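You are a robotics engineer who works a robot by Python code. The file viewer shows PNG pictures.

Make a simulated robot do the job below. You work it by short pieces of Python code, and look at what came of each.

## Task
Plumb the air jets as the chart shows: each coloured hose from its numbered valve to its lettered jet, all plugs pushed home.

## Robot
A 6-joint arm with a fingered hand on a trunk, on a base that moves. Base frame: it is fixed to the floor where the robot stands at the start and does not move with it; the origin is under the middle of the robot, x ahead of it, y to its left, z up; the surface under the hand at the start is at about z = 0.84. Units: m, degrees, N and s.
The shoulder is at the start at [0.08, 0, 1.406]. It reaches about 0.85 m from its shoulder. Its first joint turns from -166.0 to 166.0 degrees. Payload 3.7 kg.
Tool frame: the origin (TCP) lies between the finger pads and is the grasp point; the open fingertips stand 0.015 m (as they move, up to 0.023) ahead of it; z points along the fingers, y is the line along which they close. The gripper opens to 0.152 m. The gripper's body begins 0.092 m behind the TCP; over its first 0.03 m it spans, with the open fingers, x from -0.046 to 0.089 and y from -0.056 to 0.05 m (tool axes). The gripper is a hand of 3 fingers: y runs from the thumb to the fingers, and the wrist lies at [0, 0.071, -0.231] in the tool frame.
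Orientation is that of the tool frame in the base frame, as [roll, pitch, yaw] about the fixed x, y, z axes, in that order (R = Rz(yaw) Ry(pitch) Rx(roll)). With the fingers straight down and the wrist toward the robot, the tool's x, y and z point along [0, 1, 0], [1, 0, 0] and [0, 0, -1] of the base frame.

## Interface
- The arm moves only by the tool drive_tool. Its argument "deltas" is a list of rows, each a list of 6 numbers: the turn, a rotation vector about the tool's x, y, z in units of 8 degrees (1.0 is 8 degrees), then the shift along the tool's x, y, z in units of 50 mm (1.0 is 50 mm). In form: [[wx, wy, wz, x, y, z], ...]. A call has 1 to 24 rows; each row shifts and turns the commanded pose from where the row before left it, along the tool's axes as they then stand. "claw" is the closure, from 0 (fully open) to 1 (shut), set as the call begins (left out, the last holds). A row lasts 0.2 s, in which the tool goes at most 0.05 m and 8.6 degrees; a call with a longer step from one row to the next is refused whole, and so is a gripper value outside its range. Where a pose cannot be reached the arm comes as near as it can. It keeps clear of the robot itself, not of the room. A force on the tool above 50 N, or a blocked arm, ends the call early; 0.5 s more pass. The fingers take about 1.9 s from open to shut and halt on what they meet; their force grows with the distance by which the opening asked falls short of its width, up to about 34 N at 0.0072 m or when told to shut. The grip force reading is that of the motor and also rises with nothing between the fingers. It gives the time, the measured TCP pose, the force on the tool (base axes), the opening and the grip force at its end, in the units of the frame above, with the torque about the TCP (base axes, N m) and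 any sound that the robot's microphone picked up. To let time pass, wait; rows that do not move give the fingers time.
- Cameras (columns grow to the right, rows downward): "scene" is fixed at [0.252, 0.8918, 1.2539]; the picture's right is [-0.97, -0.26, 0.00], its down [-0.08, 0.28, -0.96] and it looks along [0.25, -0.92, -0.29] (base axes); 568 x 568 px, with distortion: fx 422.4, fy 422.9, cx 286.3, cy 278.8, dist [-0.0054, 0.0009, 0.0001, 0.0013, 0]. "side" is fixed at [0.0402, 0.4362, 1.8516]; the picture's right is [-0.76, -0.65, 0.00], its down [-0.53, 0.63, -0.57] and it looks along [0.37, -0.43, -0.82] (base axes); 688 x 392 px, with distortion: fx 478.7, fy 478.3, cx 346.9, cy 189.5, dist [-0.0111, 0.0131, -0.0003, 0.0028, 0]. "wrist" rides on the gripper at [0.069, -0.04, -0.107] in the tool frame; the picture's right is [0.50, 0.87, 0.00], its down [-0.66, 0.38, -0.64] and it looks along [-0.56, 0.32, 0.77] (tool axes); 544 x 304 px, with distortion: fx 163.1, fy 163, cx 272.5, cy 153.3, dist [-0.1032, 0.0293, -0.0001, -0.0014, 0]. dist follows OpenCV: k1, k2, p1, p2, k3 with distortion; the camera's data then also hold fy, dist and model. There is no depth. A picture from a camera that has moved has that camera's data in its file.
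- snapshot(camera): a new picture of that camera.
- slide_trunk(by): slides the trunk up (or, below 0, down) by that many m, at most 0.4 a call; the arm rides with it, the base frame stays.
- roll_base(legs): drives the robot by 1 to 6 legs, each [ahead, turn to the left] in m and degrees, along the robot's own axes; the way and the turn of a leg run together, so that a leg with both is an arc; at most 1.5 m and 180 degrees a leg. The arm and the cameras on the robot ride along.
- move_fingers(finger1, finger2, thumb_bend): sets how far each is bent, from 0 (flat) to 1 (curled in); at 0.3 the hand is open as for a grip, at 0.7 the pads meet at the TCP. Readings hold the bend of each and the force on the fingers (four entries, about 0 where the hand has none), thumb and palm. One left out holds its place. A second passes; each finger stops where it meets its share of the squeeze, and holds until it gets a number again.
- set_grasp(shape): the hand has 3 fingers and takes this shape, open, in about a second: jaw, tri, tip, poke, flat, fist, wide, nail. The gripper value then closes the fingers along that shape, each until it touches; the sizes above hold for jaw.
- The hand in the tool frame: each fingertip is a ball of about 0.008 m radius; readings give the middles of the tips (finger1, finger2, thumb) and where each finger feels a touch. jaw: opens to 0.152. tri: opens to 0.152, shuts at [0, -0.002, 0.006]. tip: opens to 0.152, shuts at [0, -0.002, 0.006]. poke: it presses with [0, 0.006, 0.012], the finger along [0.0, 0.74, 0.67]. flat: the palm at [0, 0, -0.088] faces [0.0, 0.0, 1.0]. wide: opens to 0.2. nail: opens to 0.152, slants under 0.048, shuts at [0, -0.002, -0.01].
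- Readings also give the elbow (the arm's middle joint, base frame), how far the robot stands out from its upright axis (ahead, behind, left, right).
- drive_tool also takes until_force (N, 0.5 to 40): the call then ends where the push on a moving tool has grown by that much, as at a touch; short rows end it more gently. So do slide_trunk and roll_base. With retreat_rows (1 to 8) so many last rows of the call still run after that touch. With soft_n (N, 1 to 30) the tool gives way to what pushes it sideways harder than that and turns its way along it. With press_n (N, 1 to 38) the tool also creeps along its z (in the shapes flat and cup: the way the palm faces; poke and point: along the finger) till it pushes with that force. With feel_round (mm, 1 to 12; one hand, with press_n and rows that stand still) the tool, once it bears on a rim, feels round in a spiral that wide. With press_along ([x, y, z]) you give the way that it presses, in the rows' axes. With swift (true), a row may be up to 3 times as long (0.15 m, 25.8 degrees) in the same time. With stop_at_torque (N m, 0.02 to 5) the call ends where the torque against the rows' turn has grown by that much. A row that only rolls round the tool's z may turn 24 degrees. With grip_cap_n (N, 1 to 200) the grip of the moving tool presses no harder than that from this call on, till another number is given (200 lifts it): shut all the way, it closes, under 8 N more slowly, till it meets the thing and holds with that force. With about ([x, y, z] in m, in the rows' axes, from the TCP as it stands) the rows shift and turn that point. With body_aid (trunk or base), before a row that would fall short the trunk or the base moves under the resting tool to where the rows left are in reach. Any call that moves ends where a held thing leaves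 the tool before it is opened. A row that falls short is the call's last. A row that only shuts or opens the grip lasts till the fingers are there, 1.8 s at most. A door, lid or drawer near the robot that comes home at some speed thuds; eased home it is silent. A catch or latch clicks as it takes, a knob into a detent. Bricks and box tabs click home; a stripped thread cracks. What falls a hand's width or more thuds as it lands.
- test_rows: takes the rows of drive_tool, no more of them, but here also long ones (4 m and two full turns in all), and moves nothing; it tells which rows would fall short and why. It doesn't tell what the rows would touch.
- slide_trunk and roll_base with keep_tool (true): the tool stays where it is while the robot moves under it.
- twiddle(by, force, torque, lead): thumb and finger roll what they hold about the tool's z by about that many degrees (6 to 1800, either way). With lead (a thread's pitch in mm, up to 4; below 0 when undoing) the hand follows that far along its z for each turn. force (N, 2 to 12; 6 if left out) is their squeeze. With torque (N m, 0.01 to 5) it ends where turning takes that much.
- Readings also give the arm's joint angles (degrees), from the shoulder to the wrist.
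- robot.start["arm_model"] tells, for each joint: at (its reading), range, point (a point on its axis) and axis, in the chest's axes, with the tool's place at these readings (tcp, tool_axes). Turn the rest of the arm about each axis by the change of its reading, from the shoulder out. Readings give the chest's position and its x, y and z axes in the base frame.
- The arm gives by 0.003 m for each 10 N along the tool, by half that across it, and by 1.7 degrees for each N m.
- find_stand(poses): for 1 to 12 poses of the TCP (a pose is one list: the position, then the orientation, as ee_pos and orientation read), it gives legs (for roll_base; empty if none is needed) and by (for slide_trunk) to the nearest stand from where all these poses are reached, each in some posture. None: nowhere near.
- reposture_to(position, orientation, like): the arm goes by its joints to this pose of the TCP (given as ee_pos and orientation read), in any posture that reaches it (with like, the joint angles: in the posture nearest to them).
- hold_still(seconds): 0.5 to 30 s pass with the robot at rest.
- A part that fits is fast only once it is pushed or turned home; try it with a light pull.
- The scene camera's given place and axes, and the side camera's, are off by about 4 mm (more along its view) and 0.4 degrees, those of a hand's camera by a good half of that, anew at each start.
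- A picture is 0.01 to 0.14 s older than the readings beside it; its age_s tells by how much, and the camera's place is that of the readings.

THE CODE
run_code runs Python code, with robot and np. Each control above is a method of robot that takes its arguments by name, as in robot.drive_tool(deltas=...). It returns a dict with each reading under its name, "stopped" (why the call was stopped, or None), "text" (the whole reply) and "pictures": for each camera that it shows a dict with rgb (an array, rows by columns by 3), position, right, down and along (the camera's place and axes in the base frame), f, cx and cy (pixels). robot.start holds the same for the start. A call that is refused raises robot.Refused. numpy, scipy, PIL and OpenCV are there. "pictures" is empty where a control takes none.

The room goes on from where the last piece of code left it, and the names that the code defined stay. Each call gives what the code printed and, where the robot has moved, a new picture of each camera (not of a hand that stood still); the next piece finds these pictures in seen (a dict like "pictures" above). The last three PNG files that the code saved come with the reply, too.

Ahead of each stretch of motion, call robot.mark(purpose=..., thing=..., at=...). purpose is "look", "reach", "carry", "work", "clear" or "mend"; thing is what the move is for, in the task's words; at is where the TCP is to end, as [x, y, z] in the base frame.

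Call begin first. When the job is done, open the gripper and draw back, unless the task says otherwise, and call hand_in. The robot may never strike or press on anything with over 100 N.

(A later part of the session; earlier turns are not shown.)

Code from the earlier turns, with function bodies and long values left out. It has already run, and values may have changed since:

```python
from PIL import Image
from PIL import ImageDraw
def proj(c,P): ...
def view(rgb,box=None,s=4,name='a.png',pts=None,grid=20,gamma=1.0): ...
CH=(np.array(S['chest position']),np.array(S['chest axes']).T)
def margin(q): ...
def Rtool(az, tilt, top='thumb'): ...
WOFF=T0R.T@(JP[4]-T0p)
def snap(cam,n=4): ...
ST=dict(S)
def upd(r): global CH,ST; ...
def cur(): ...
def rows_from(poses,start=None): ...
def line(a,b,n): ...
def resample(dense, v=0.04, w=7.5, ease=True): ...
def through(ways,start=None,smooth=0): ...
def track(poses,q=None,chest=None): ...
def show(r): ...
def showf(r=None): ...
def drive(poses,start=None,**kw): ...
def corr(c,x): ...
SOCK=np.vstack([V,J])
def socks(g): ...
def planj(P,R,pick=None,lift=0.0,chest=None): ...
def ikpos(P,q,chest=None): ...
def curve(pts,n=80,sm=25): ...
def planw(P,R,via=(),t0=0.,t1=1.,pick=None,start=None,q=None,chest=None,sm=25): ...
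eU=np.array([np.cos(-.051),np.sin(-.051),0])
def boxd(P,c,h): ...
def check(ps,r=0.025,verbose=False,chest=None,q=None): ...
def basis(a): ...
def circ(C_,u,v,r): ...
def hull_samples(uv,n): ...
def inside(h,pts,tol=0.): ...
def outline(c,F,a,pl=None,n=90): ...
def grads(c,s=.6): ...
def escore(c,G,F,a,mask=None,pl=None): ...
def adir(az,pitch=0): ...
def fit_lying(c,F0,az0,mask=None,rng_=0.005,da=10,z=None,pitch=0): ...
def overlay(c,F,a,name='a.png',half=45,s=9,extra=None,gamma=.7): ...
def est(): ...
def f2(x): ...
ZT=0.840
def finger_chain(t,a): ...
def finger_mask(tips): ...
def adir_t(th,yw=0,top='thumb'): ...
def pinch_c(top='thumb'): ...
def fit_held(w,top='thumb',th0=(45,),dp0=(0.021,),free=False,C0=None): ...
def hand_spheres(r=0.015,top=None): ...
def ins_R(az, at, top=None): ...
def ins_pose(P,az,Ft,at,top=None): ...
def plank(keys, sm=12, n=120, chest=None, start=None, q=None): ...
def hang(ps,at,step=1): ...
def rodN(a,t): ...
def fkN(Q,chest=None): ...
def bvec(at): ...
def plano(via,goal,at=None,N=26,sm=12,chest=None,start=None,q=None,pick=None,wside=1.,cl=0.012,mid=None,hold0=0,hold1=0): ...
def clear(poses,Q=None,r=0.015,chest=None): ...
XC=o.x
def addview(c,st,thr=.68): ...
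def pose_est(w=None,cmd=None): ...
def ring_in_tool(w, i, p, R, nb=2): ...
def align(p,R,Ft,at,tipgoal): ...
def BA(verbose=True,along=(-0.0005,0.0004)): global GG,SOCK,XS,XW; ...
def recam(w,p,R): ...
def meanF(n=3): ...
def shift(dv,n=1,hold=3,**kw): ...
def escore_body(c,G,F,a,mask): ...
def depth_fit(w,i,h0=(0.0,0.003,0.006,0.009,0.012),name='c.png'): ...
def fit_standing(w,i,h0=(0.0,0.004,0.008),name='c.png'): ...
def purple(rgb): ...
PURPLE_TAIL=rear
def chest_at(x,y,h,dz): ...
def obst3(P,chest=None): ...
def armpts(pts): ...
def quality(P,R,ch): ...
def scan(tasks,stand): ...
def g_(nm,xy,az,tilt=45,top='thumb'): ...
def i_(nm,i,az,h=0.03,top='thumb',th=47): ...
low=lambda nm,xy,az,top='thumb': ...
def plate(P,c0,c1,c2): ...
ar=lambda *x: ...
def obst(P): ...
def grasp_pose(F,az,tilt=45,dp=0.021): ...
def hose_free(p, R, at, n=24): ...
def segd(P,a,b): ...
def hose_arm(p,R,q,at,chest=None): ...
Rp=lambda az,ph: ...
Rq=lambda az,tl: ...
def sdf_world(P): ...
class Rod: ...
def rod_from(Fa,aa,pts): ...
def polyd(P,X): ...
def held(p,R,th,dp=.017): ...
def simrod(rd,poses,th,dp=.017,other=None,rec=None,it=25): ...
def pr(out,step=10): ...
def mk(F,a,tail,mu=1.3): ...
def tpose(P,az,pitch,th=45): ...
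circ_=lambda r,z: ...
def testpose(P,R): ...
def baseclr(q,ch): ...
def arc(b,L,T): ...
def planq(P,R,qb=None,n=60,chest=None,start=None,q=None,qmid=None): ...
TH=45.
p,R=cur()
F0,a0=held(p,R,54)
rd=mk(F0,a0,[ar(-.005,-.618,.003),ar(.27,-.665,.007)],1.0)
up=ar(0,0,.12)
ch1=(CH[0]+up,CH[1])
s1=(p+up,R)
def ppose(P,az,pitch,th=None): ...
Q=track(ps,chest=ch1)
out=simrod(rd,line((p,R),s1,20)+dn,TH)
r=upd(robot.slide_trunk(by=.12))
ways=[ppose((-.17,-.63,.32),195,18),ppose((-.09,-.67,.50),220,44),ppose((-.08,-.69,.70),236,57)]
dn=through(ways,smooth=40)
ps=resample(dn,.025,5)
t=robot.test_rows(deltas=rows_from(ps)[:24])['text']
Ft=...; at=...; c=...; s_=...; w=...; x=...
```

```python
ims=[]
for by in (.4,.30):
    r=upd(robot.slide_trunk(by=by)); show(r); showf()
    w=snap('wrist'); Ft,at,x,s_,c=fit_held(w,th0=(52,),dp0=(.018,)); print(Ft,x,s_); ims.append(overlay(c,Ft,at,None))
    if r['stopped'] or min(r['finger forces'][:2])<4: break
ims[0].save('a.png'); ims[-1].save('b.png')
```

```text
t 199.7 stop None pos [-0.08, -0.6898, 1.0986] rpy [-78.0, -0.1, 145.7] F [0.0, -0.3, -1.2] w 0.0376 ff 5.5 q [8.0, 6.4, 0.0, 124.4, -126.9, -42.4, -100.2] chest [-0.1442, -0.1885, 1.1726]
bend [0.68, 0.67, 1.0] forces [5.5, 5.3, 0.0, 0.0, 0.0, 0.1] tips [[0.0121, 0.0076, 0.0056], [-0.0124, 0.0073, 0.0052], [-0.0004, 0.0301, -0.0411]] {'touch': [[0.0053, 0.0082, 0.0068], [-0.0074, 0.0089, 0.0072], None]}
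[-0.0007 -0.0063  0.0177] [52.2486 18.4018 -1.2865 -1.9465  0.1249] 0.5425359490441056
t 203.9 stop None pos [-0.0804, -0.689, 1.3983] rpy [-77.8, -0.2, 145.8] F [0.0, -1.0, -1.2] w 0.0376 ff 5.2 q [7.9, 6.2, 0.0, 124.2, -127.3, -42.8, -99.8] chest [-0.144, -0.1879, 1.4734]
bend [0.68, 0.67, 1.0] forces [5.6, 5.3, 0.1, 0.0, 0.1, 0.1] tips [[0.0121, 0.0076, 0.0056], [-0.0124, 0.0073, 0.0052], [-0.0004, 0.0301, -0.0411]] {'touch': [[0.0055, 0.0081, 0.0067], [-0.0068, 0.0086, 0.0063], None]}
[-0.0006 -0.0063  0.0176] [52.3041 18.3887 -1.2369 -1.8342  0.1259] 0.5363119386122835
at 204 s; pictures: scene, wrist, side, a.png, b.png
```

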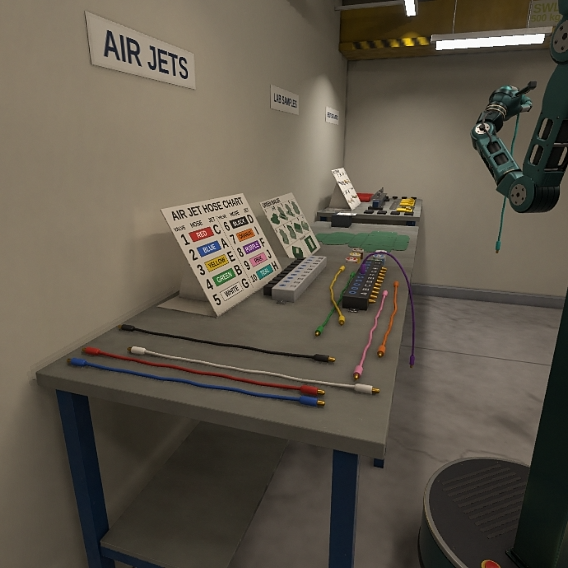

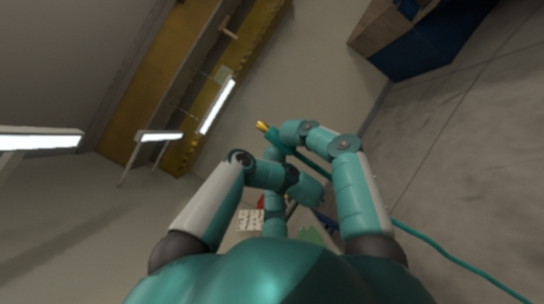

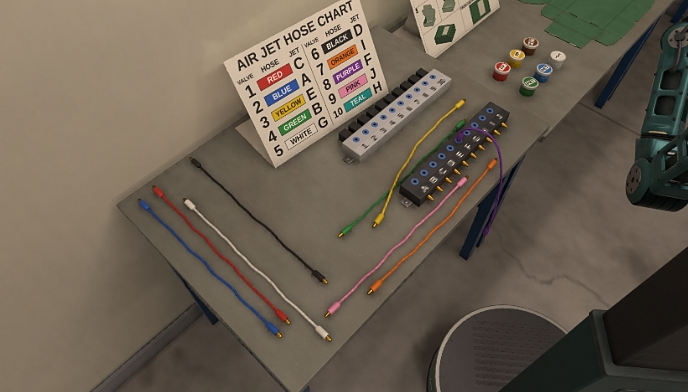

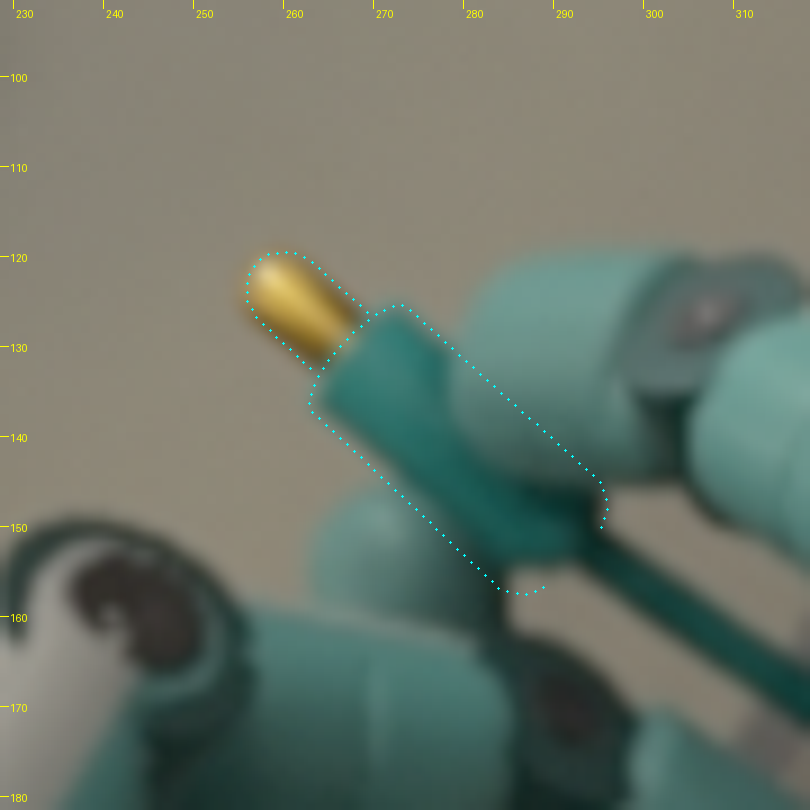

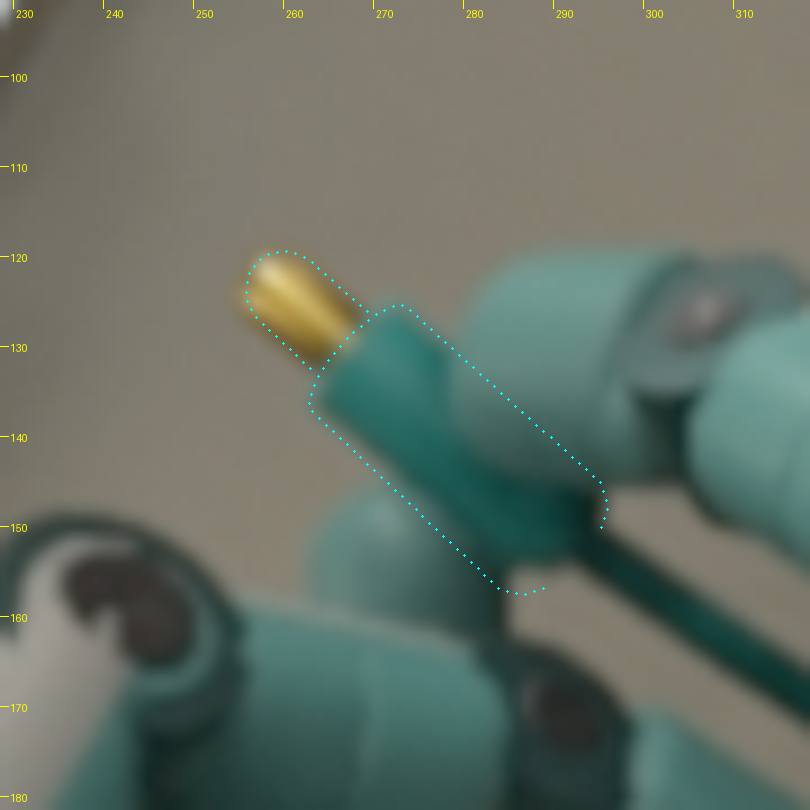

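```python
DZ=np.r_[np.arange(-.4,.05,.035),.068]
tasks=[i_('H %d'%a,17,a,th=55) for a in (150,170,190,210)]+[('land',)+ppose((.74,-.62,1.36),-65,55,52)]+[g_('tail %d'%a,(.68,-.59),a,50) for a in (-10,10)]+[i_('V10 %d'%a,9,a,th=45) for a in (-10,10)]+[low('pl %d'%a,PURPLE_TAIL,a) for a in (150,180,215)]+[i_('V8 75',7,75,th=45)]
for st in ((.068,-.298,0),(.03,-.30,0),(0.0,-.34,-10),(0.03,-.25,-15)):
    print(st); scan(tasks,st)
```

```text
(0.068, -0.298, 0)
  H 150                  dz -0.05..-0.05 best 3 at -0.05 [  52.  -28.  143.    6. -100.  -20.]
  H 170                  dz -0.05..+0.07 best 24 at +0.07 [ 68. -24. 115.  13. -83. -59.]
  H 190                  dz -0.01..+0.07 best 23 at +0.07 [ 74. -16. 109.  15. -91. -83.]
  H 210                  dz +0.02..+0.07 best 17 at +0.07 [  73.   -7.  102.   15.  -97. -101.]
  land                   dz -0.40..+0.07 best 57 at -0.12 [  13.   55.   80. -106.  -37. -111.]
  tail -10               dz -0.08..-0.01 best 19 at -0.05 [ 39.  21.  55. 113. -32.  63.]
  tail 10                dz -0.15..-0.08 best 24 at -0.08 [ 47.  32.  45.  99. -58.  74.]
  V10 -10                dz -0.15..-0.08 best 10 at -0.12 [  28.   60.   36.   -2. -101.  162.]
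  V10 10                 dz -0.12..-0.05 best 14 at -0.08 [  25.   54.   42.   -3. -100.  145.]
  pl 150                 -- -99 
  pl 180                 dz -0.12..+0.02 best 11 at -0.08 [ 136.  -23.   84.    4.  -64. -138.]
  pl 215                 dz -0.15..-0.01 best 23 at -0.08 [ 112.  -17.   80.    3.  -67. -148.]
  V8 75                  dz -0.01..+0.07 best 25 at +0.07 [  9.  25.  64.  -5. -89.  96.]
(0.03, -0.3, 0)
  H 150                  dz -0.05..-0.05 best 4 at -0.05 [  39.  -23.  140.    3. -102.   -9.]
  H 170                  dz -0.05..+0.07 best 18 at +0.07 [ 56. -21. 113.  11. -81. -47.]
  H 190                  dz -0.01..+0.07 best 25 at +0.07 [ 64. -14. 108.  14. -89. -73.]
  H 210                  dz +0.02..+0.07 best 19 at +0.07 [ 65.  -5. 100.  15. -95. -94.]
  land                   dz -0.36..+0.07 best 45 at -0.12 [  12.   61.   66. -116.  -41.  -99.]
  tail -10               dz -0.12..-0.05 best 19 at -0.05 [ 36.  29.  41. 125. -32.  50.]
  tail 10                dz -0.15..-0.12 best 25 at -0.12 [ 43.  36.  45.  97. -54.  79.]
  V10 -10                -- -99 
  V10 10                 dz -0.22..-0.15 best 9 at -0.19 [  23.   68.   33.   -3. -106.  146.]
  pl 150                 dz -0.15..+0.02 best 16 at -0.08 [ 147.  -34.   87.    5.  -56. -120.]
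  pl 180                 dz -0.19..+0.02 best 30 at -0.08 [ 119.  -27.   85.    5.  -61. -121.]
  pl 215                 dz -0.29..-0.01 best 34 at -0.05 [  98.  -15.   68.    4.  -57. -135.]
  V8 75                  dz -0.05..+0.07 best 28 at +0.07 [  8.  34.  48.  -5. -83.  97.]
(0.0, -0.34, -10)
  H 150                  -- 0 [   5.  -20.  146.   -4. -112.   13.]
  H 170                  -- 1 [  25.  -19.  146.    7. -113.  -21.]
  H 190                  dz -0.05..+0.07 best 14 at +0.02 [ 38. -19. 121.  13. -95. -56.]
  H 210                  dz -0.01..+0.07 best 22 at +0.07 [ 42. -10. 105.  15. -92. -82.]
  land                   dz -0.33..+0.07 best 34 at -0.12 [  -4.   65.   55. -122.  -48.  -95.]
  tail -10               dz -0.12..-0.05 best 19 at -0.08 [ 17.  25.  56. 115. -19.  64.]
  tail 10                dz -0.15..-0.08 best 24 at -0.12 [ 26.  33.  51.  96. -46.  81.]
  V10 -10                -- -99 
  V10 10                 dz -0.29..-0.26 best 4 at -0.26 [   7.   79.   25.   -2. -108.  152.]
  pl 150                 dz -0.29..+0.02 best 39 at -0.01 [-89. -22.  60.  -7. -40. 115.]
  pl 180                 dz -0.26..+0.02 best 40 at -0.01 [ 104.  -24.   60.    7.  -39. -120.]
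  pl 215                 dz -0.29..+0.02 best 34 at -0.01 [  71.  -16.   57.    7.  -44. -121.]
  V8 75                  dz -0.08..+0.07 best 25 at +0.02 [ -8.  38.  50.  -5. -90. 103.]
(0.03, -0.25, -15)
  H 150                  dz -0.05..+0.07 best 9 at -0.05 [  32.  -19.  138.    4. -104.  -15.]
  H 170                  dz -0.05..+0.07 best 20 at +0.02 [ 45. -17. 120.  11. -94. -48.]
  H 190                  dz -0.01..+0.07 best 24 at +0.07 [ 51.  -9. 104.  15. -91. -76.]
  H 210                  dz +0.02..+0.07 best 19 at +0.07 [ 52.  -1.  95.  15. -96. -96.]
  land                   dz -0.36..+0.07 best 41 at -0.12 [   0.   63.   61. -118.  -40.  -94.]
  tail -10               dz -0.12..-0.05 best 19 at -0.08 [ 23.  31.  47. 112. -31.  65.]
  tail 10                dz -0.19..-0.12 best 22 at -0.15 [ 30.  40.  45.  93. -55.  84.]
  V10 -10                -- -99 
  V10 10                 -- -99 
  pl 150                 dz -0.22..+0.02 best 39 at -0.01 [100. -21.  59.   8. -39. -92.]
  pl 180                 dz -0.22..+0.02 best 42 at -0.05 [  95.  -19.   71.    6.  -54. -113.]
  pl 215                 dz -0.26..-0.01 best 34 at -0.05 [  81.  -10.   65.    4.  -58. -133.]
  V8 75                  dz -0.05..+0.07 best 23 at +0.07 [ -3.  36.  44.  -5. -80.  94.]
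at 204 s; pictures: none, as the robot has not moved
```

```python
robot.mark(purpose='mend',thing='teal hose back to the table',at=[.51,-.53,1.40])
r=upd(robot.roll_base(legs=[[.255,56.5]])); show(r); showf(); print(r['robot x, y, heading'])
w=snap('wrist'); Ft,at,x,s_,c=fit_held(w,th0=(52,),dp0=(.018,)); print(Ft,x,s_)
```

```text
t 207.3 stop None pos [0.5265, -0.5191, 1.3994] rpy [-77.9, -0.2, -157.7] F [0.7, 0.6, -1.1] w 0.0375 ff 5.2 q [7.9, 6.3, 0.0, 124.2, -127.1, -42.7, -100.0] chest [0.0749, -0.2968, 1.4744]
bend [0.68, 0.67, 1.0] forces [5.3, 5.3, 0.1, 0.0, 0.0, 0.0] tips [[0.0121, 0.0076, 0.0056], [-0.0124, 0.0073, 0.0052], [-0.0004, 0.0301, -0.0411]] {'touch': [[0.0058, 0.008, 0.007], [-0.0067, 0.0079, 0.0067], None]}
[0.0728, -0.2951, 1.9]
[-0.0007 -0.0063  0.0175] [53.1333 18.2307 -1.4299 -2.1386  0.1601] 0.5666971465916297
at 208 s; pictures: scene, wrist, side
```

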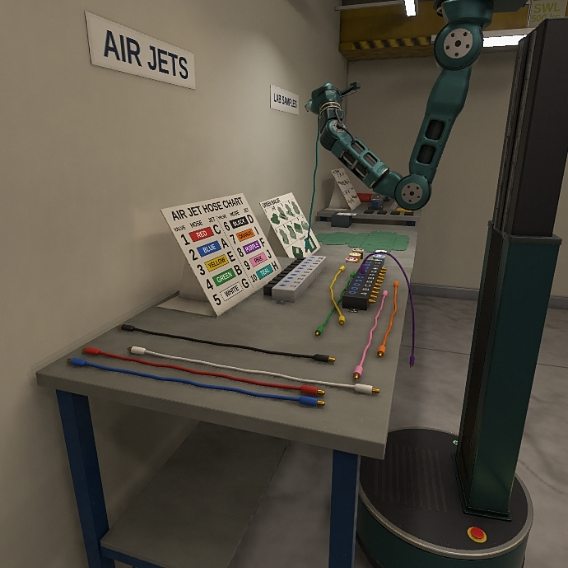

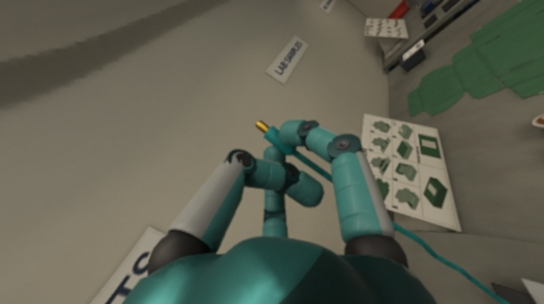

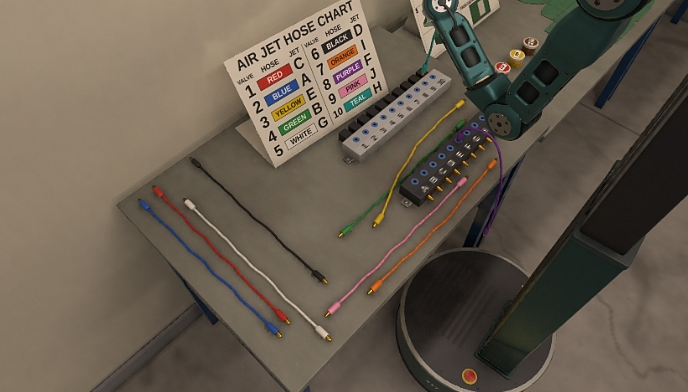

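```python
r=upd(robot.move_fingers(finger1=1.0,finger2=1.0)); show(r); showf()
w=snap('wrist'); Ft,at,x,s_,c=fit_held(w,th0=(52,),dp0=(.018,)); print(Ft,x,s_)
sd=snap('side'); sc=snap('scene'); cs=corr(sd,XS); cc=corr(sc,XC); p,R=cur()
F0,a0=held(p,R,53,.018); rd=mk(F0,a0,[F0+[0,.03,-.1],F0+[0,.03,-.51]]); rd.step((F0,a0),it=300,visc=0); print(rd.X[-3:],rd.kap())
view(sc['rgb'],(280,70,380,270),5,'a.png',pts=proj(cc,rd.X),grid=10); view(sd['rgb'],(390,0,470,90),8,'b.png',pts=proj(cs,rd.X),grid=10)
```

```text
t 211.6 stop None pos [0.5264, -0.5188, 1.399] rpy [-77.9, -0.1, -157.7] F [-0.3, -0.2, -0.5] w 0.0381 ff 12.9 q [7.9, 6.3, 0.0, 124.3, -127.1, -42.7, -100.0] chest [0.0734, -0.2967, 1.4751]
bend [0.69, 0.69, 1.0] forces [13.6, 12.5, 0.0, 0.0, 0.0, 0.0] tips [[0.0101, 0.0062, 0.005], [-0.0103, 0.0055, 0.005], [-0.0008, 0.0289, -0.0424]] {'touch': [[0.0054, 0.0079, 0.0104], [-0.0051, 0.0081, 0.0087], None]}
[-0.0001 -0.0065  0.0173] [50.1785 17.4132 -1.5315 -0.9753  0.2514] 0.5145482965174409
[[ 0.5153 -0.4922  0.9441]
 [ 0.5153 -0.4921  0.922 ]
 [ 0.5152 -0.4919  0.9   ]] [-5.5982 -2.3207 -0.    ]
at 212 s; pictures: scene, wrist, side, a.png, b.png
```

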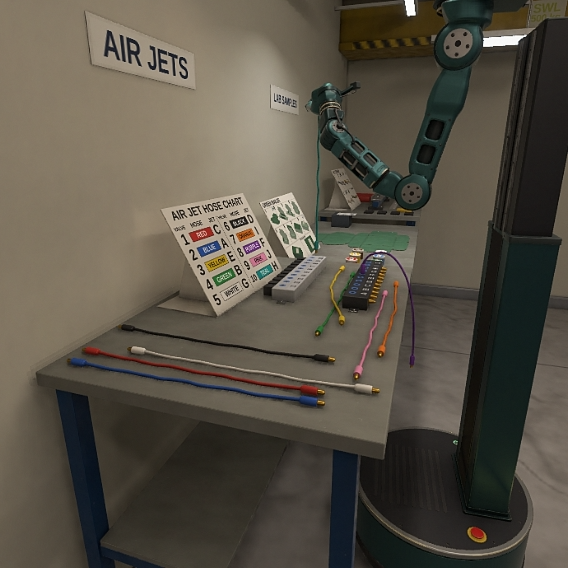

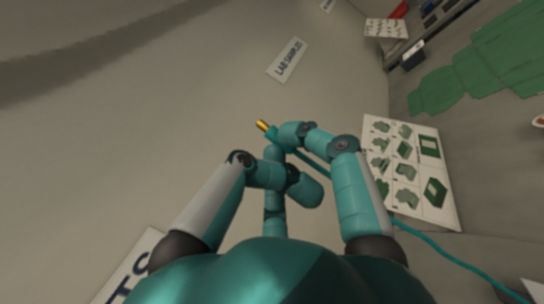

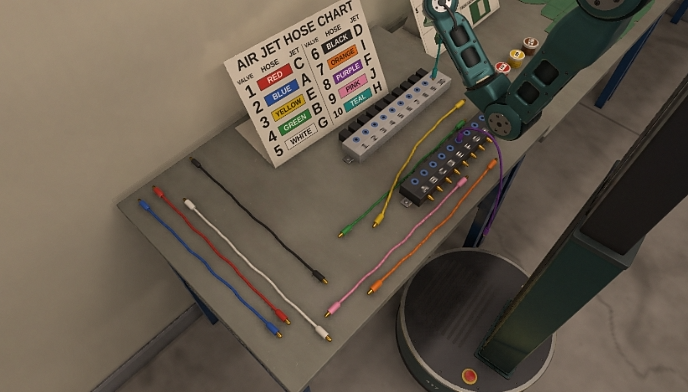

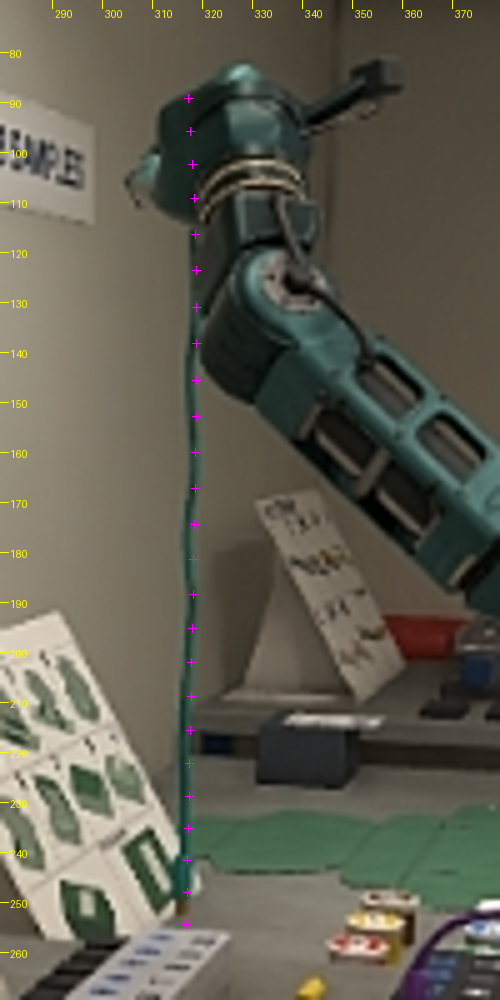

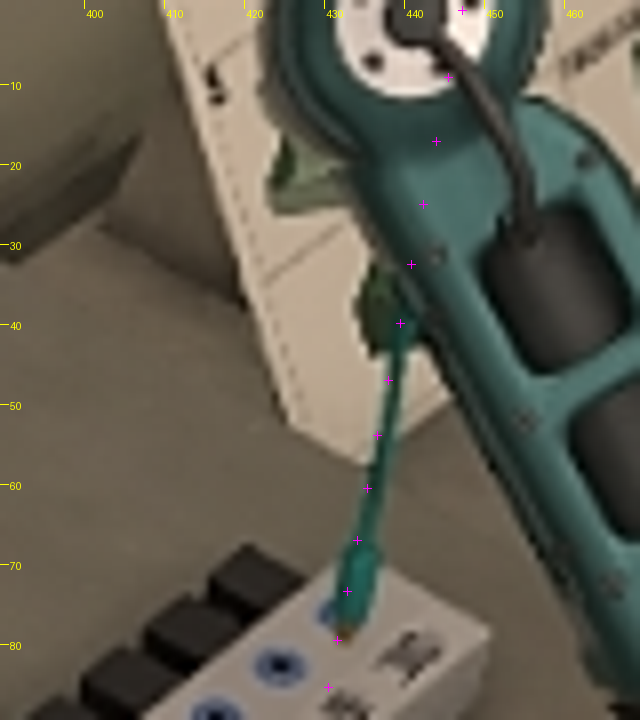

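```python
TH=51.; import copy
def plot_rod(outs,name='c.png',extra=()):
    S_=1000; W=Image.new('RGB',(1500,1050),'white'); d=ImageDraw.Draw(W)
    top=lambda P:[(float((.4-y)*S_*.9),float((.95-x)*S_*.9)) for x,y,z in P]; sidev=lambda P:[(float(1020+(x-.1)*600),float(500-(z-.6)*600)) for x,y,z in P]; fr=lambda P:[(float(100+(.4-y)*600),float(1040-(z-.8)*450)) for x,y,z in P]
    def rect(c,hx,hy,z): return [c+eU*a*hx+np.cross([0,0,1],eU)*b*hy+[0,0,z] for a,b in ((1,1),(1,-1),(-1,-1),(-1,1),(1,1))]
    vc=(SOCK[0]+SOCK[9])/2; jc=(SOCK[10]+SOCK[19])/2
    for v in (top,sidev,fr):
        for Rr in (rect(ar(.554,-.158,ZT),.331,.495,0),rect(vc-eU*.0055,.042,.195,0),rect(jc-eU*.0155,.032,.195,0),[ar(.681,-.025,.842),ar(.622,-.445,.842),ar(.768,-.466,1.105),ar(.827,-.046,1.105),ar(.681,-.025,.842)]): d.line(v(Rr),fill='gray')
        for s in v(SOCK): d.ellipse([s[0]-2,s[1]-2,s[0]+2,s[1]+2],fill='blue')
        for X in extra: d.line(v(X),fill='purple',width=3)
        for i,o in enumerate(outs):
            col=(int(255*i/len(outs)),150,int(255-255*i/len(outs))); d.line(v(o[2]),fill=col,width=2); d.line(v([o[0],o[0]+o[1]@WOFF]),fill=(200,200,200))
    W.save(name)
Ft=ar(-.0003,-.0065,.0173); at=adir_t(TH,-1)
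Hh=ins_pose(SOCK[17]+[0,0,.015+.016],185,Ft,at)
wa=[ppose((.735,-.625,1.385),-68,62)]
wb=[ppose((.735,-.625,1.33),-70,60),ppose((.62,-.625,1.285),-95,35),ppose((.49,-.59,1.17),-130,0),ppose((.40,-.52,1.03),-160,-50),(Hh[0]+[.005,0,.025],Hh[1]),Hh]
dn=through(wa+wb,smooth=25); rd0=copy.deepcopy(rd); rd0.mu=1.3
out=simrod(rd0,dn,TH,.0175); pr(out,12); plot_rod(out[::14]+[out[-1]])
ps=resample(dn,.03,6); check(ps,.012); print(np.round(track(ps)[::4]))
```

```text
[ 0.526 -0.519  1.399] kap pinch   6.6 side  -0.0 tail [ 0.514 -0.49   0.922] az  112 pitch -89 xmin 0.514
[ 0.581 -0.547  1.395] kap pinch   6.6 side   0.0 tail [ 0.567 -0.516  0.919] az  123 pitch -89 xmin 0.567
[ 0.635 -0.574  1.392] kap pinch   6.6 side   0.0 tail [ 0.622 -0.543  0.915] az  122 pitch -89 xmin 0.621
[ 0.69  -0.602  1.388] kap pinch   6.7 side   0.0 tail [ 0.676 -0.57   0.912] az  122 pitch -89 xmin 0.676
[ 0.732 -0.624  1.371] kap pinch   6.9 side   0.0 tail [ 0.719 -0.591  0.895] az  116 pitch -89 xmin 0.719
[ 0.715 -0.625  1.323] kap pinch   4.0 side   0.4 tail [ 0.715 -0.584  0.863] az  -57 pitch -69 xmin 0.694
[ 0.658 -0.625  1.3  ] kap pinch   6.3 side   1.1 tail [ 0.71  -0.582  0.861] az  -42 pitch -53 xmin 0.650
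[ 0.605 -0.621  1.272] kap pinch   8.7 side   1.3 tail [ 0.707 -0.58   0.857] az  -41 pitch -41 xmin 0.600
[ 0.561 -0.609  1.232] kap pinch  10.3 side   2.0 tail [ 0.707 -0.577  0.853] az  -45 pitch -28 xmin 0.549
[ 0.516 -0.597  1.193] kap pinch  12.1 side   2.3 tail [ 0.706 -0.576  0.85 ] az  -47 pitch -18 xmin 0.499
[ 0.478 -0.58   1.15 ] kap pinch  13.7 side   2.6 tail [ 0.707 -0.574  0.847] az  -51 pitch -11 xmin 0.457
[ 0.448 -0.557  1.104] kap pinch  14.5 side   3.7 tail [ 0.708 -0.574  0.847] az  -54 pitch  -8 xmin 0.429
[ 0.418 -0.534  1.057] kap pinch  15.1 side   3.9 tail [ 0.71  -0.574  0.846] az  -58 pitch  -7 xmin 0.403
[ 0.388 -0.508  1.011] kap pinch  16.1 side   3.3 tail [ 0.71  -0.574  0.847] az  -58 pitch  -8 xmin 0.381
[ 0.359 -0.48   0.966] kap pinch  16.4 side   0.7 tail [ 0.708 -0.577  0.848] az  -46 pitch -13 xmin 0.365
[ 0.342 -0.468  0.922] kap pinch  14.7 side  -1.4 tail [ 0.706 -0.58   0.848] az  -36 pitch -12 xmin 0.352
rows 42 joint margin -20.0 max step 11.4 q3min 53.0 {'jet': (0.038, 41, 4), 'plugs': (0.0372, 41, 1)}
[[   9.    8.  121. -128.  -43.  -98.]
 [  14.   25.   94. -135.  -47.  -83.]
 [  17.   42.   55. -144.  -62.  -66.]
 [  13.   39.   64. -123.  -69.  -90.]
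 [  12.   38.   72. -108.  -85. -108.]
 [  15.   39.   74.  -97. -104. -111.]
 [  20.   36.   82.  -85. -119. -111.]
 [  28.   27.   97.  -67. -130. -102.]
 [  39.   15.  110.  -40. -135.  -85.]
 [  54.   -2.  120.  -11. -121.  -70.]
 [  75.  -16.  114.   11.  -96.  -78.]]
at 212 s; pictures: c.png
```

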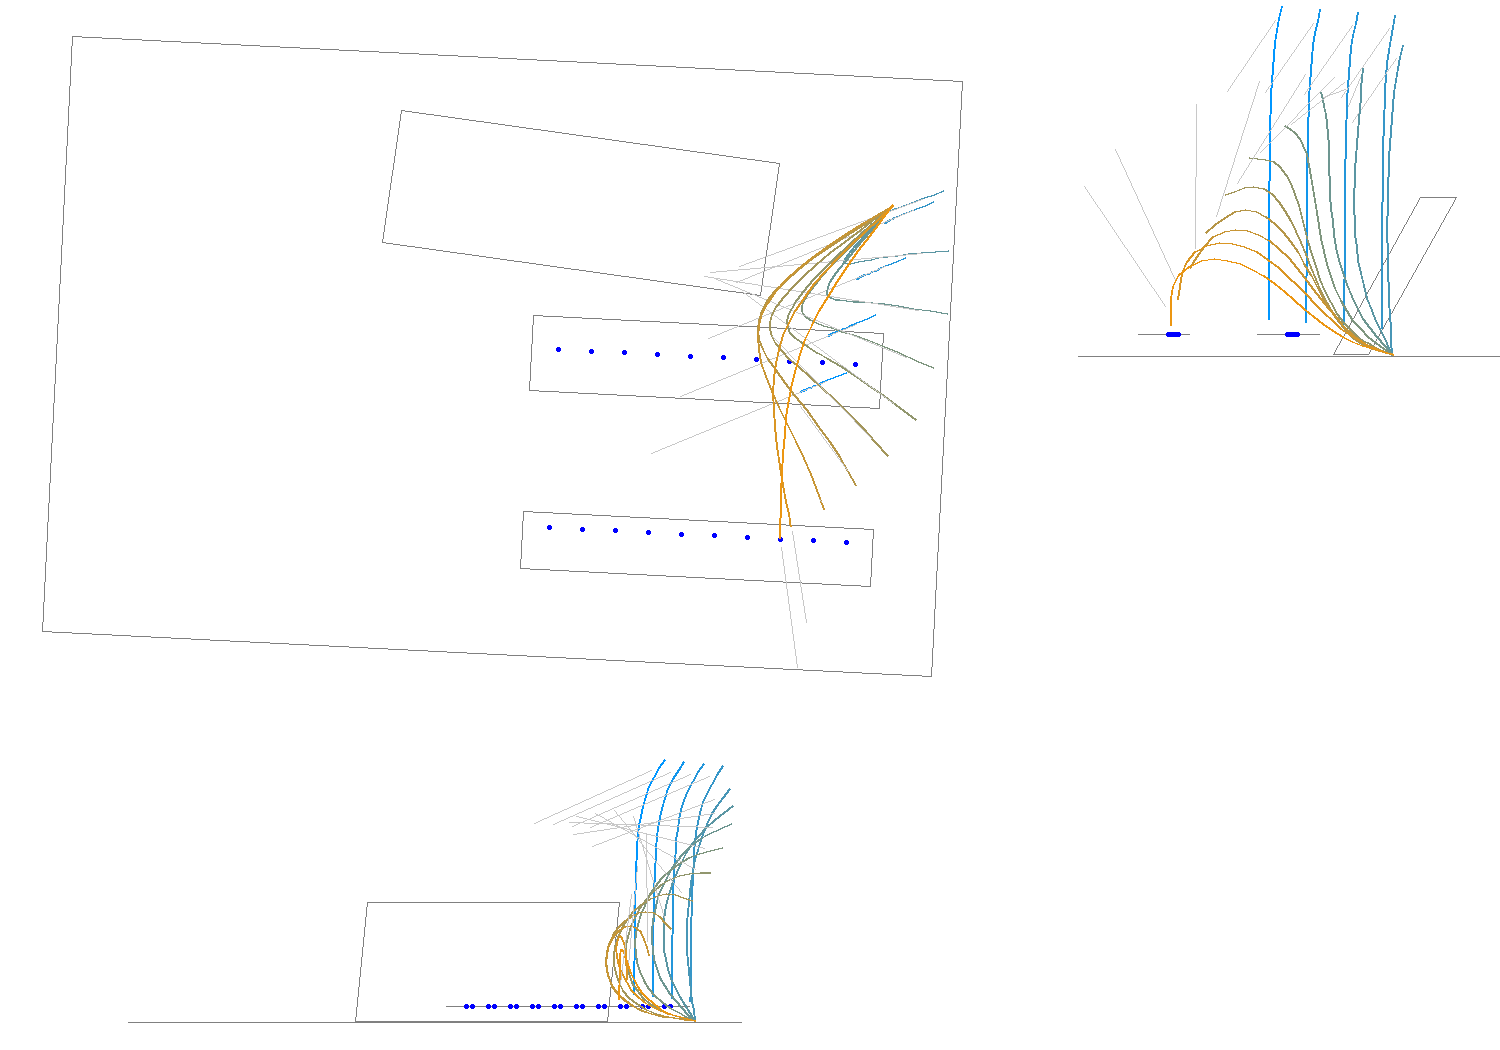

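```python
Hh=ins_pose(SOCK[17]+[0,0,.015+.016],170,Ft,at)
wa=[ppose((.73,-.605,1.385),-66,62)]
for wb in ([ppose((.73,-.605,1.335),-66,60),ppose((.63,-.62,1.27),-72,30),ppose((.53,-.61,1.13),-92,-18),ppose((.44,-.55,1.02),-135,-62),(Hh[0]+[.012,-.004,.03],Hh[1]),Hh],
           [ppose((.73,-.605,1.335),-66,60),ppose((.62,-.62,1.26),-75,22),ppose((.52,-.60,1.12),-100,-30),ppose((.43,-.53,1.01),-150,-72),(Hh[0]+[.012,-.004,.03],Hh[1]),Hh]):
    dn=through(wa+wb,smooth=25); rd0=copy.deepcopy(rd); rd0.mu=1.3
    out=simrod(rd0,dn,TH,.0175); pr(out[50:],14); plot_rod(out[::14]+[out[-1]])
    ps=resample(dn,.03,6); check(ps,.012); print(np.round(track(ps)[::4]))
```

```text
[ 0.729 -0.605  1.355] kap pinch   7.1 side  -0.0 tail [ 0.714 -0.572  0.879] az  113 pitch -89 xmin 0.714
[ 0.688 -0.611  1.308] kap pinch   5.2 side   0.8 tail [ 0.702 -0.565  0.862] az  -37 pitch -58 xmin 0.653
[ 0.632 -0.619  1.268] kap pinch   8.7 side   0.8 tail [ 0.697 -0.564  0.857] az  -28 pitch -39 xmin 0.598
[ 0.589 -0.616  1.212] kap pinch  11.9 side   1.3 tail [ 0.695 -0.56   0.852] az  -35 pitch -23 xmin 0.569
[ 0.548 -0.612  1.155] kap pinch  14.8 side   0.7 tail [ 0.696 -0.558  0.848] az  -40 pitch -11 xmin 0.545
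[ 0.506 -0.594  1.101] kap pinch  16.2 side   1.5 tail [ 0.697 -0.557  0.846] az  -45 pitch  -7 xmin 0.502
[ 0.464 -0.566  1.049] kap pinch  16.7 side   2.2 tail [ 0.698 -0.556  0.846] az  -55 pitch  -7 xmin 0.459
[ 0.423 -0.534  1.007] kap pinch  16.5 side   3.5 tail [ 0.7   -0.555  0.847] az  -62 pitch  -9 xmin 0.422
[ 0.383 -0.496  0.975] kap pinch  15.6 side   5.9 tail [ 0.699 -0.557  0.848] az  -56 pitch -12 xmin 0.388
[ 0.346 -0.467  0.932] kap pinch  14.1 side   5.6 tail [ 0.697 -0.56   0.848] az  -44 pitch -13 xmin 0.357
[ 0.342 -0.466  0.922] kap pinch  14.0 side   5.5 tail [ 0.696 -0.56   0.847] az  -43 pitch -10 xmin 0.352
rows 45 joint margin -3.3 max step 10.6 q3min 63.0 {'jet': (0.038, 44, 4), 'plugs': (0.0358, 44, 1), 'column': (0.0567, 43, 16)}
[[   9.    8.  121. -128.  -43.  -98.]
 [  13.   25.   94. -135.  -46.  -83.]
 [  15.   37.   63. -142.  -58.  -67.]
 [  15.   26.   90. -104.  -51. -103.]
 [  16.   25.  101.  -78.  -66. -125.]
 [  21.   27.  102.  -62.  -84. -132.]
 [  28.   27.  101.  -50.  -99. -127.]
 [  36.   24.  102.  -38. -111. -115.]
 [  47.   19.  102.  -21. -118. -101.]
 [  54.    5.  113.   -8. -116.  -81.]
 [  63.  -11.  120.    3. -105.  -64.]
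 [  72.  -23.  115.   10.  -88.  -62.]]
[ 0.729 -0.605  1.355] kap pinch   7.1 side  -0.0 tail [ 0.714 -0.572  0.879] az  113 pitch -89 xmin 0.714
[ 0.688 -0.611  1.306] kap pinch   5.6 side   0.7 tail [ 0.703 -0.564  0.861] az  -40 pitch -58 xmin 0.654
[ 0.629 -0.618  1.265] kap pinch   9.8 side   0.7 tail [ 0.697 -0.563  0.857] az  -32 pitch -40 xmin 0.601
[ 0.585 -0.613  1.211] kap pinch  13.2 side   1.0 tail [ 0.697 -0.559  0.853] az  -39 pitch -26 xmin 0.574
[ 0.544 -0.605  1.153] kap pinch  16.0 side   0.5 tail [ 0.697 -0.557  0.849] az  -46 pitch -16 xmin 0.542
[ 0.503 -0.587  1.099] kap pinch  17.4 side   0.8 tail [ 0.7   -0.554  0.847] az  -54 pitch -10 xmin 0.498
[ 0.464 -0.556  1.051] kap pinch  17.5 side   2.7 tail [ 0.702 -0.553  0.847] az  -61 pitch -10 xmin 0.460
[ 0.423 -0.524  1.005] kap pinch  16.4 side   4.1 tail [ 0.704 -0.553  0.848] az  -63 pitch -13 xmin 0.424
[ 0.375 -0.486  0.968] kap pinch  15.0 side   6.0 tail [ 0.701 -0.555  0.849] az  -53 pitch -16 xmin 0.383
[ 0.342 -0.466  0.922] kap pinch  14.1 side   5.4 tail [ 0.699 -0.558  0.847] az  -42 pitch -10 xmin 0.352
rows 45 joint margin -5.1 max step 10.2 q3min 63.0 {'jet': (0.038, 44, 4), 'plugs': (0.0358, 44, 1), 'column': (0.0566, 43, 16)}
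[[   9.    8.  121. -128.  -43.  -98.]
 [  13.   25.   94. -135.  -46.  -83.]
 [  15.   37.   63. -142.  -58.  -67.]
 [  14.   29.   87. -106.  -53. -102.]
 [  16.   27.  100.  -77.  -67. -128.]
 [  20.   30.  101.  -64.  -86. -131.]
 [  28.   31.   98.  -49. -102. -130.]
 [  36.   27.  101.  -38. -113. -116.]
 [  44.   19.  105.  -23. -119.  -99.]
 [  54.    8.  110.   -6. -119.  -81.]
 [  63.  -10.  119.    4. -106.  -64.]
 [  72.  -23.  115.   10.  -88.  -62.]]
at 212 s; pictures: c.png
```

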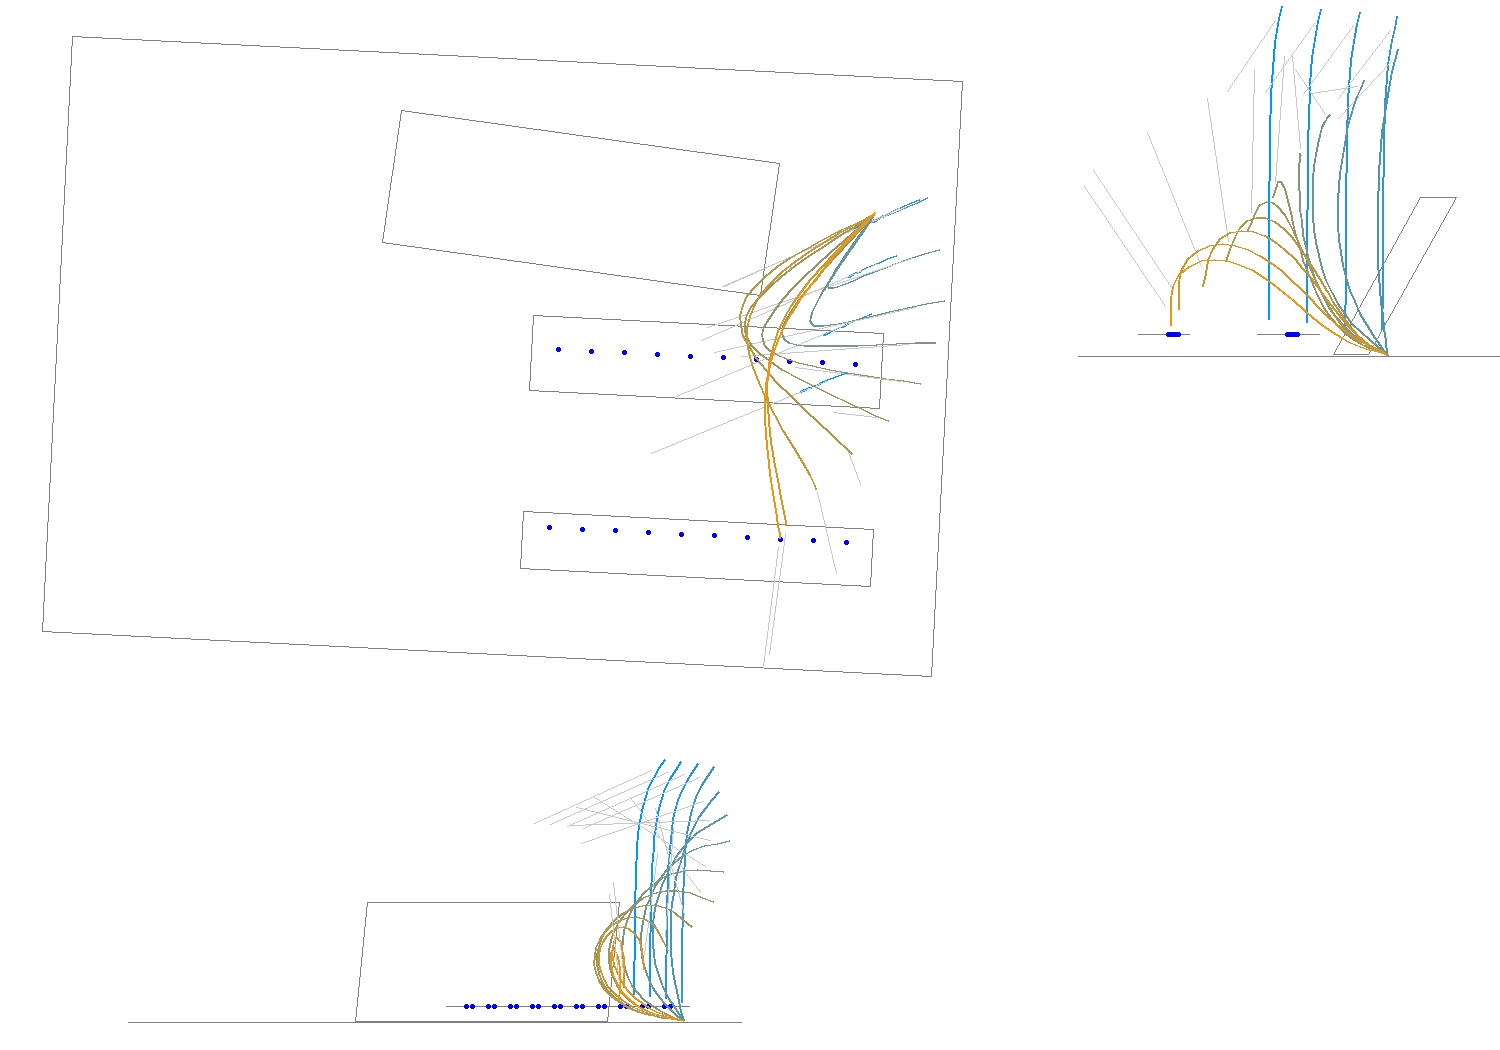

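```python
st=tuple(ST['robot x, y, heading'])
scan([g_('tail %d t%d'%(a,t),(.69,-.59),a,t) for a in (-60,-45,-35,-25,-15,-5) for t in (38,48)]+[i_('V10 %d th%d'%(a,t),9,a,th=t) for a in (-110,-90,-75,-60,-45,-10,10) for t in (35,45)],st)
```

```text
tail -60 t38           dz -0.12..-0.01 best 28 at -0.05 [ 18.  31.  48. -84. -43. -87.]
  tail -60 t48           dz -0.15..-0.05 best 19 at -0.05 [  16.   31.   40. -105.  -48.  -65.]
  tail -45 t38           dz -0.08..+0.02 best 27 at -0.01 [ 24.  27.  48.  84.  23. 101.]
  tail -45 t48           dz -0.05..-0.01 best 18 at -0.01 [ 22.  27.  39.  50.  33. 135.]
  tail -35 t38           dz -0.08..+0.02 best 32 at -0.01 [ 28.  24.  52.  80.   9. 102.]
  tail -35 t48           dz -0.05..-0.01 best 15 at -0.01 [ 28.  23.  45.  26.  22. 156.]
  tail -25 t38           dz -0.08..+0.02 best 32 at -0.01 [  33.   24.   52.  -76.    6. -105.]
  tail -25 t48           dz -0.05..-0.01 best 12 at -0.05 [  33.   19.   60.  -35.   11. -145.]
  tail -15 t38           dz -0.12..+0.02 best 28 at -0.01 [  37.   26.   49.  -84.   20. -101.]
  tail -15 t48           dz -0.08..-0.01 best 20 at -0.01 [ 38.  26.  41. 133. -30.  42.]
  tail -5 t38            dz -0.15..-0.01 best 34 at -0.05 [ 41.  27.  55.  80. -34.  94.]
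  tail -5 t48            dz -0.12..-0.01 best 20 at -0.05 [ 43.  26.  49. 107. -38.  68.]
  V10 -110 th35          dz -0.05..+0.07 best 23 at +0.07 [  44.   38.   44.   -5.  -80. -111.]
  V10 -110 th45          dz -0.08..+0.02 best 25 at +0.02 [  48.   41.   46.    5.  -89. -116.]
  V10 -90 th35           dz -0.08..+0.02 best 27 at +0.02 [  42.   42.   47.   -4.  -86. -130.]
  V10 -90 th45           dz -0.12..-0.01 best 17 at -0.05 [  45.   48.   47.    4.  -98. -133.]
  V10 -75 th35           dz -0.12..+0.02 best 25 at -0.01 [  41.   44.   50.   -3.  -90. -144.]
  V10 -75 th45           dz -0.12..-0.05 best 14 at -0.08 [  43.   53.   42.    3. -100. -146.]
  V10 -60 th35           dz -0.12..+0.02 best 15 at -0.01 [  39.   47.   44.   -2.  -86. -157.]
  V10 -60 th45           dz -0.15..-0.08 best 12 at -0.12 [  40.   58.   40.    2. -103. -158.]
  V10 -45 th35           -- 2 [  37.   49.   40.   -1.  -84. -170.]
  V10 -45 th45           -- 1 [  37.   63.   44.    1. -112. -170.]
  V10 -10 th35           dz -0.12..+0.02 best 12 at -0.01 [ 32.  48.  42.   2. -86. 160.]
  V10 -10 th45           dz -0.15..-0.08 best 11 at -0.12 [  31.   59.   38.   -2. -102.  161.]
  V10 10 th35            dz -0.12..+0.02 best 24 at -0.01 [ 30.  44.  50.   3. -90. 142.]
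  V10 10 th45            dz -0.12..-0.05 best 14 at -0.08 [  27.   53.   44.   -3. -101.  144.]
at 212 s; pictures: none, as the robot has not moved
```

```python
Hh=ins_pose(SOCK[17]+[0,0,.015+.016],178,Ft,at)
wa=[ppose((.745,-.63,1.385),-66,62)]
wb=[ppose((.745,-.63,1.335),-66,60),ppose((.63,-.63,1.26),-72,28),ppose((.53,-.61,1.11),-88,-20),ppose((.445,-.555,.99),-122,-66),ppose((.38,-.495,.955),-162,-88),(Hh[0]+[.003,-.002,.012],Hh[1]),Hh]
dn=through(wa+wb,smooth=20); rd0=copy.deepcopy(rd); rd0.mu=1.3
out=simrod(rd0,dn,TH,.0175); pr(out[50:],14); plot_rod(out[::14]+[out[-1]])
ps=resample(dn,.03,6); check(ps,.012); print(np.round(track(ps)[::4]))
```

```text
[ 0.741 -0.628  1.376] kap pinch   6.8 side   0.0 tail [ 0.727 -0.597  0.9  ] az  119 pitch -89 xmin 0.727
[ 0.723 -0.63   1.321] kap pinch   4.4 side   0.4 tail [ 0.723 -0.591  0.863] az  -46 pitch -67 xmin 0.693
[ 0.664 -0.63   1.282] kap pinch   7.4 side   0.9 tail [ 0.715 -0.588  0.858] az  -32 pitch -43 xmin 0.631
[ 0.613 -0.627  1.235] kap pinch  11.0 side   0.6 tail [ 0.712 -0.586  0.853] az  -33 pitch -27 xmin 0.589
[ 0.574 -0.619  1.177] kap pinch  14.0 side   0.3 tail [ 0.712 -0.583  0.848] az  -38 pitch -13 xmin 0.562
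[ 0.536 -0.611  1.118] kap pinch  15.9 side  -0.8 tail [ 0.713 -0.582  0.846] az  -42 pitch  -7 xmin 0.534
[ 0.497 -0.589  1.064] kap pinch  17.0 side  -1.2 tail [ 0.713 -0.582  0.846] az  -53 pitch  -5 xmin 0.495
[ 0.459 -0.564  1.01 ] kap pinch  16.9 side  -1.9 tail [ 0.714 -0.581  0.846] az  -61 pitch  -6 xmin 0.456
[ 0.418 -0.53   0.976] kap pinch  16.9 side  -1.0 tail [ 0.714 -0.581  0.847] az  -62 pitch  -8 xmin 0.421
[ 0.375 -0.492  0.952] kap pinch  15.9 side  -0.3 tail [ 0.712 -0.585  0.849] az  -50 pitch -15 xmin 0.385
[ 0.342 -0.467  0.922] kap pinch  14.7 side  -1.3 tail [ 0.708 -0.589  0.848] az  -33 pitch -12 xmin 0.352
rows 45 joint margin 6.5 max step 11.1 q3min 53.0 {'jet': (0.038, 44, 4), 'plugs': (0.0363, 44, 1)}
[[   9.    8.  121. -128.  -43.  -98.]
 [  15.   25.   95. -135.  -46.  -82.]
 [  18.   43.   56. -145.  -58.  -63.]
 [  16.   30.   81. -114.  -50.  -91.]
 [  17.   24.   99.  -80.  -60. -123.]
 [  21.   25.  102.  -62.  -78. -132.]
 [  29.   25.  100.  -46.  -93. -131.]
 [  38.   23.   99.  -32. -103. -121.]
 [  49.   19.   94.  -15. -108. -111.]
 [  58.    8.  102.   -2. -108.  -95.]
 [  69.   -6.  109.    9. -102.  -82.]
 [  75.  -19.  113.   11.  -91.  -72.]]
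at 212 s; pictures: c.png
```

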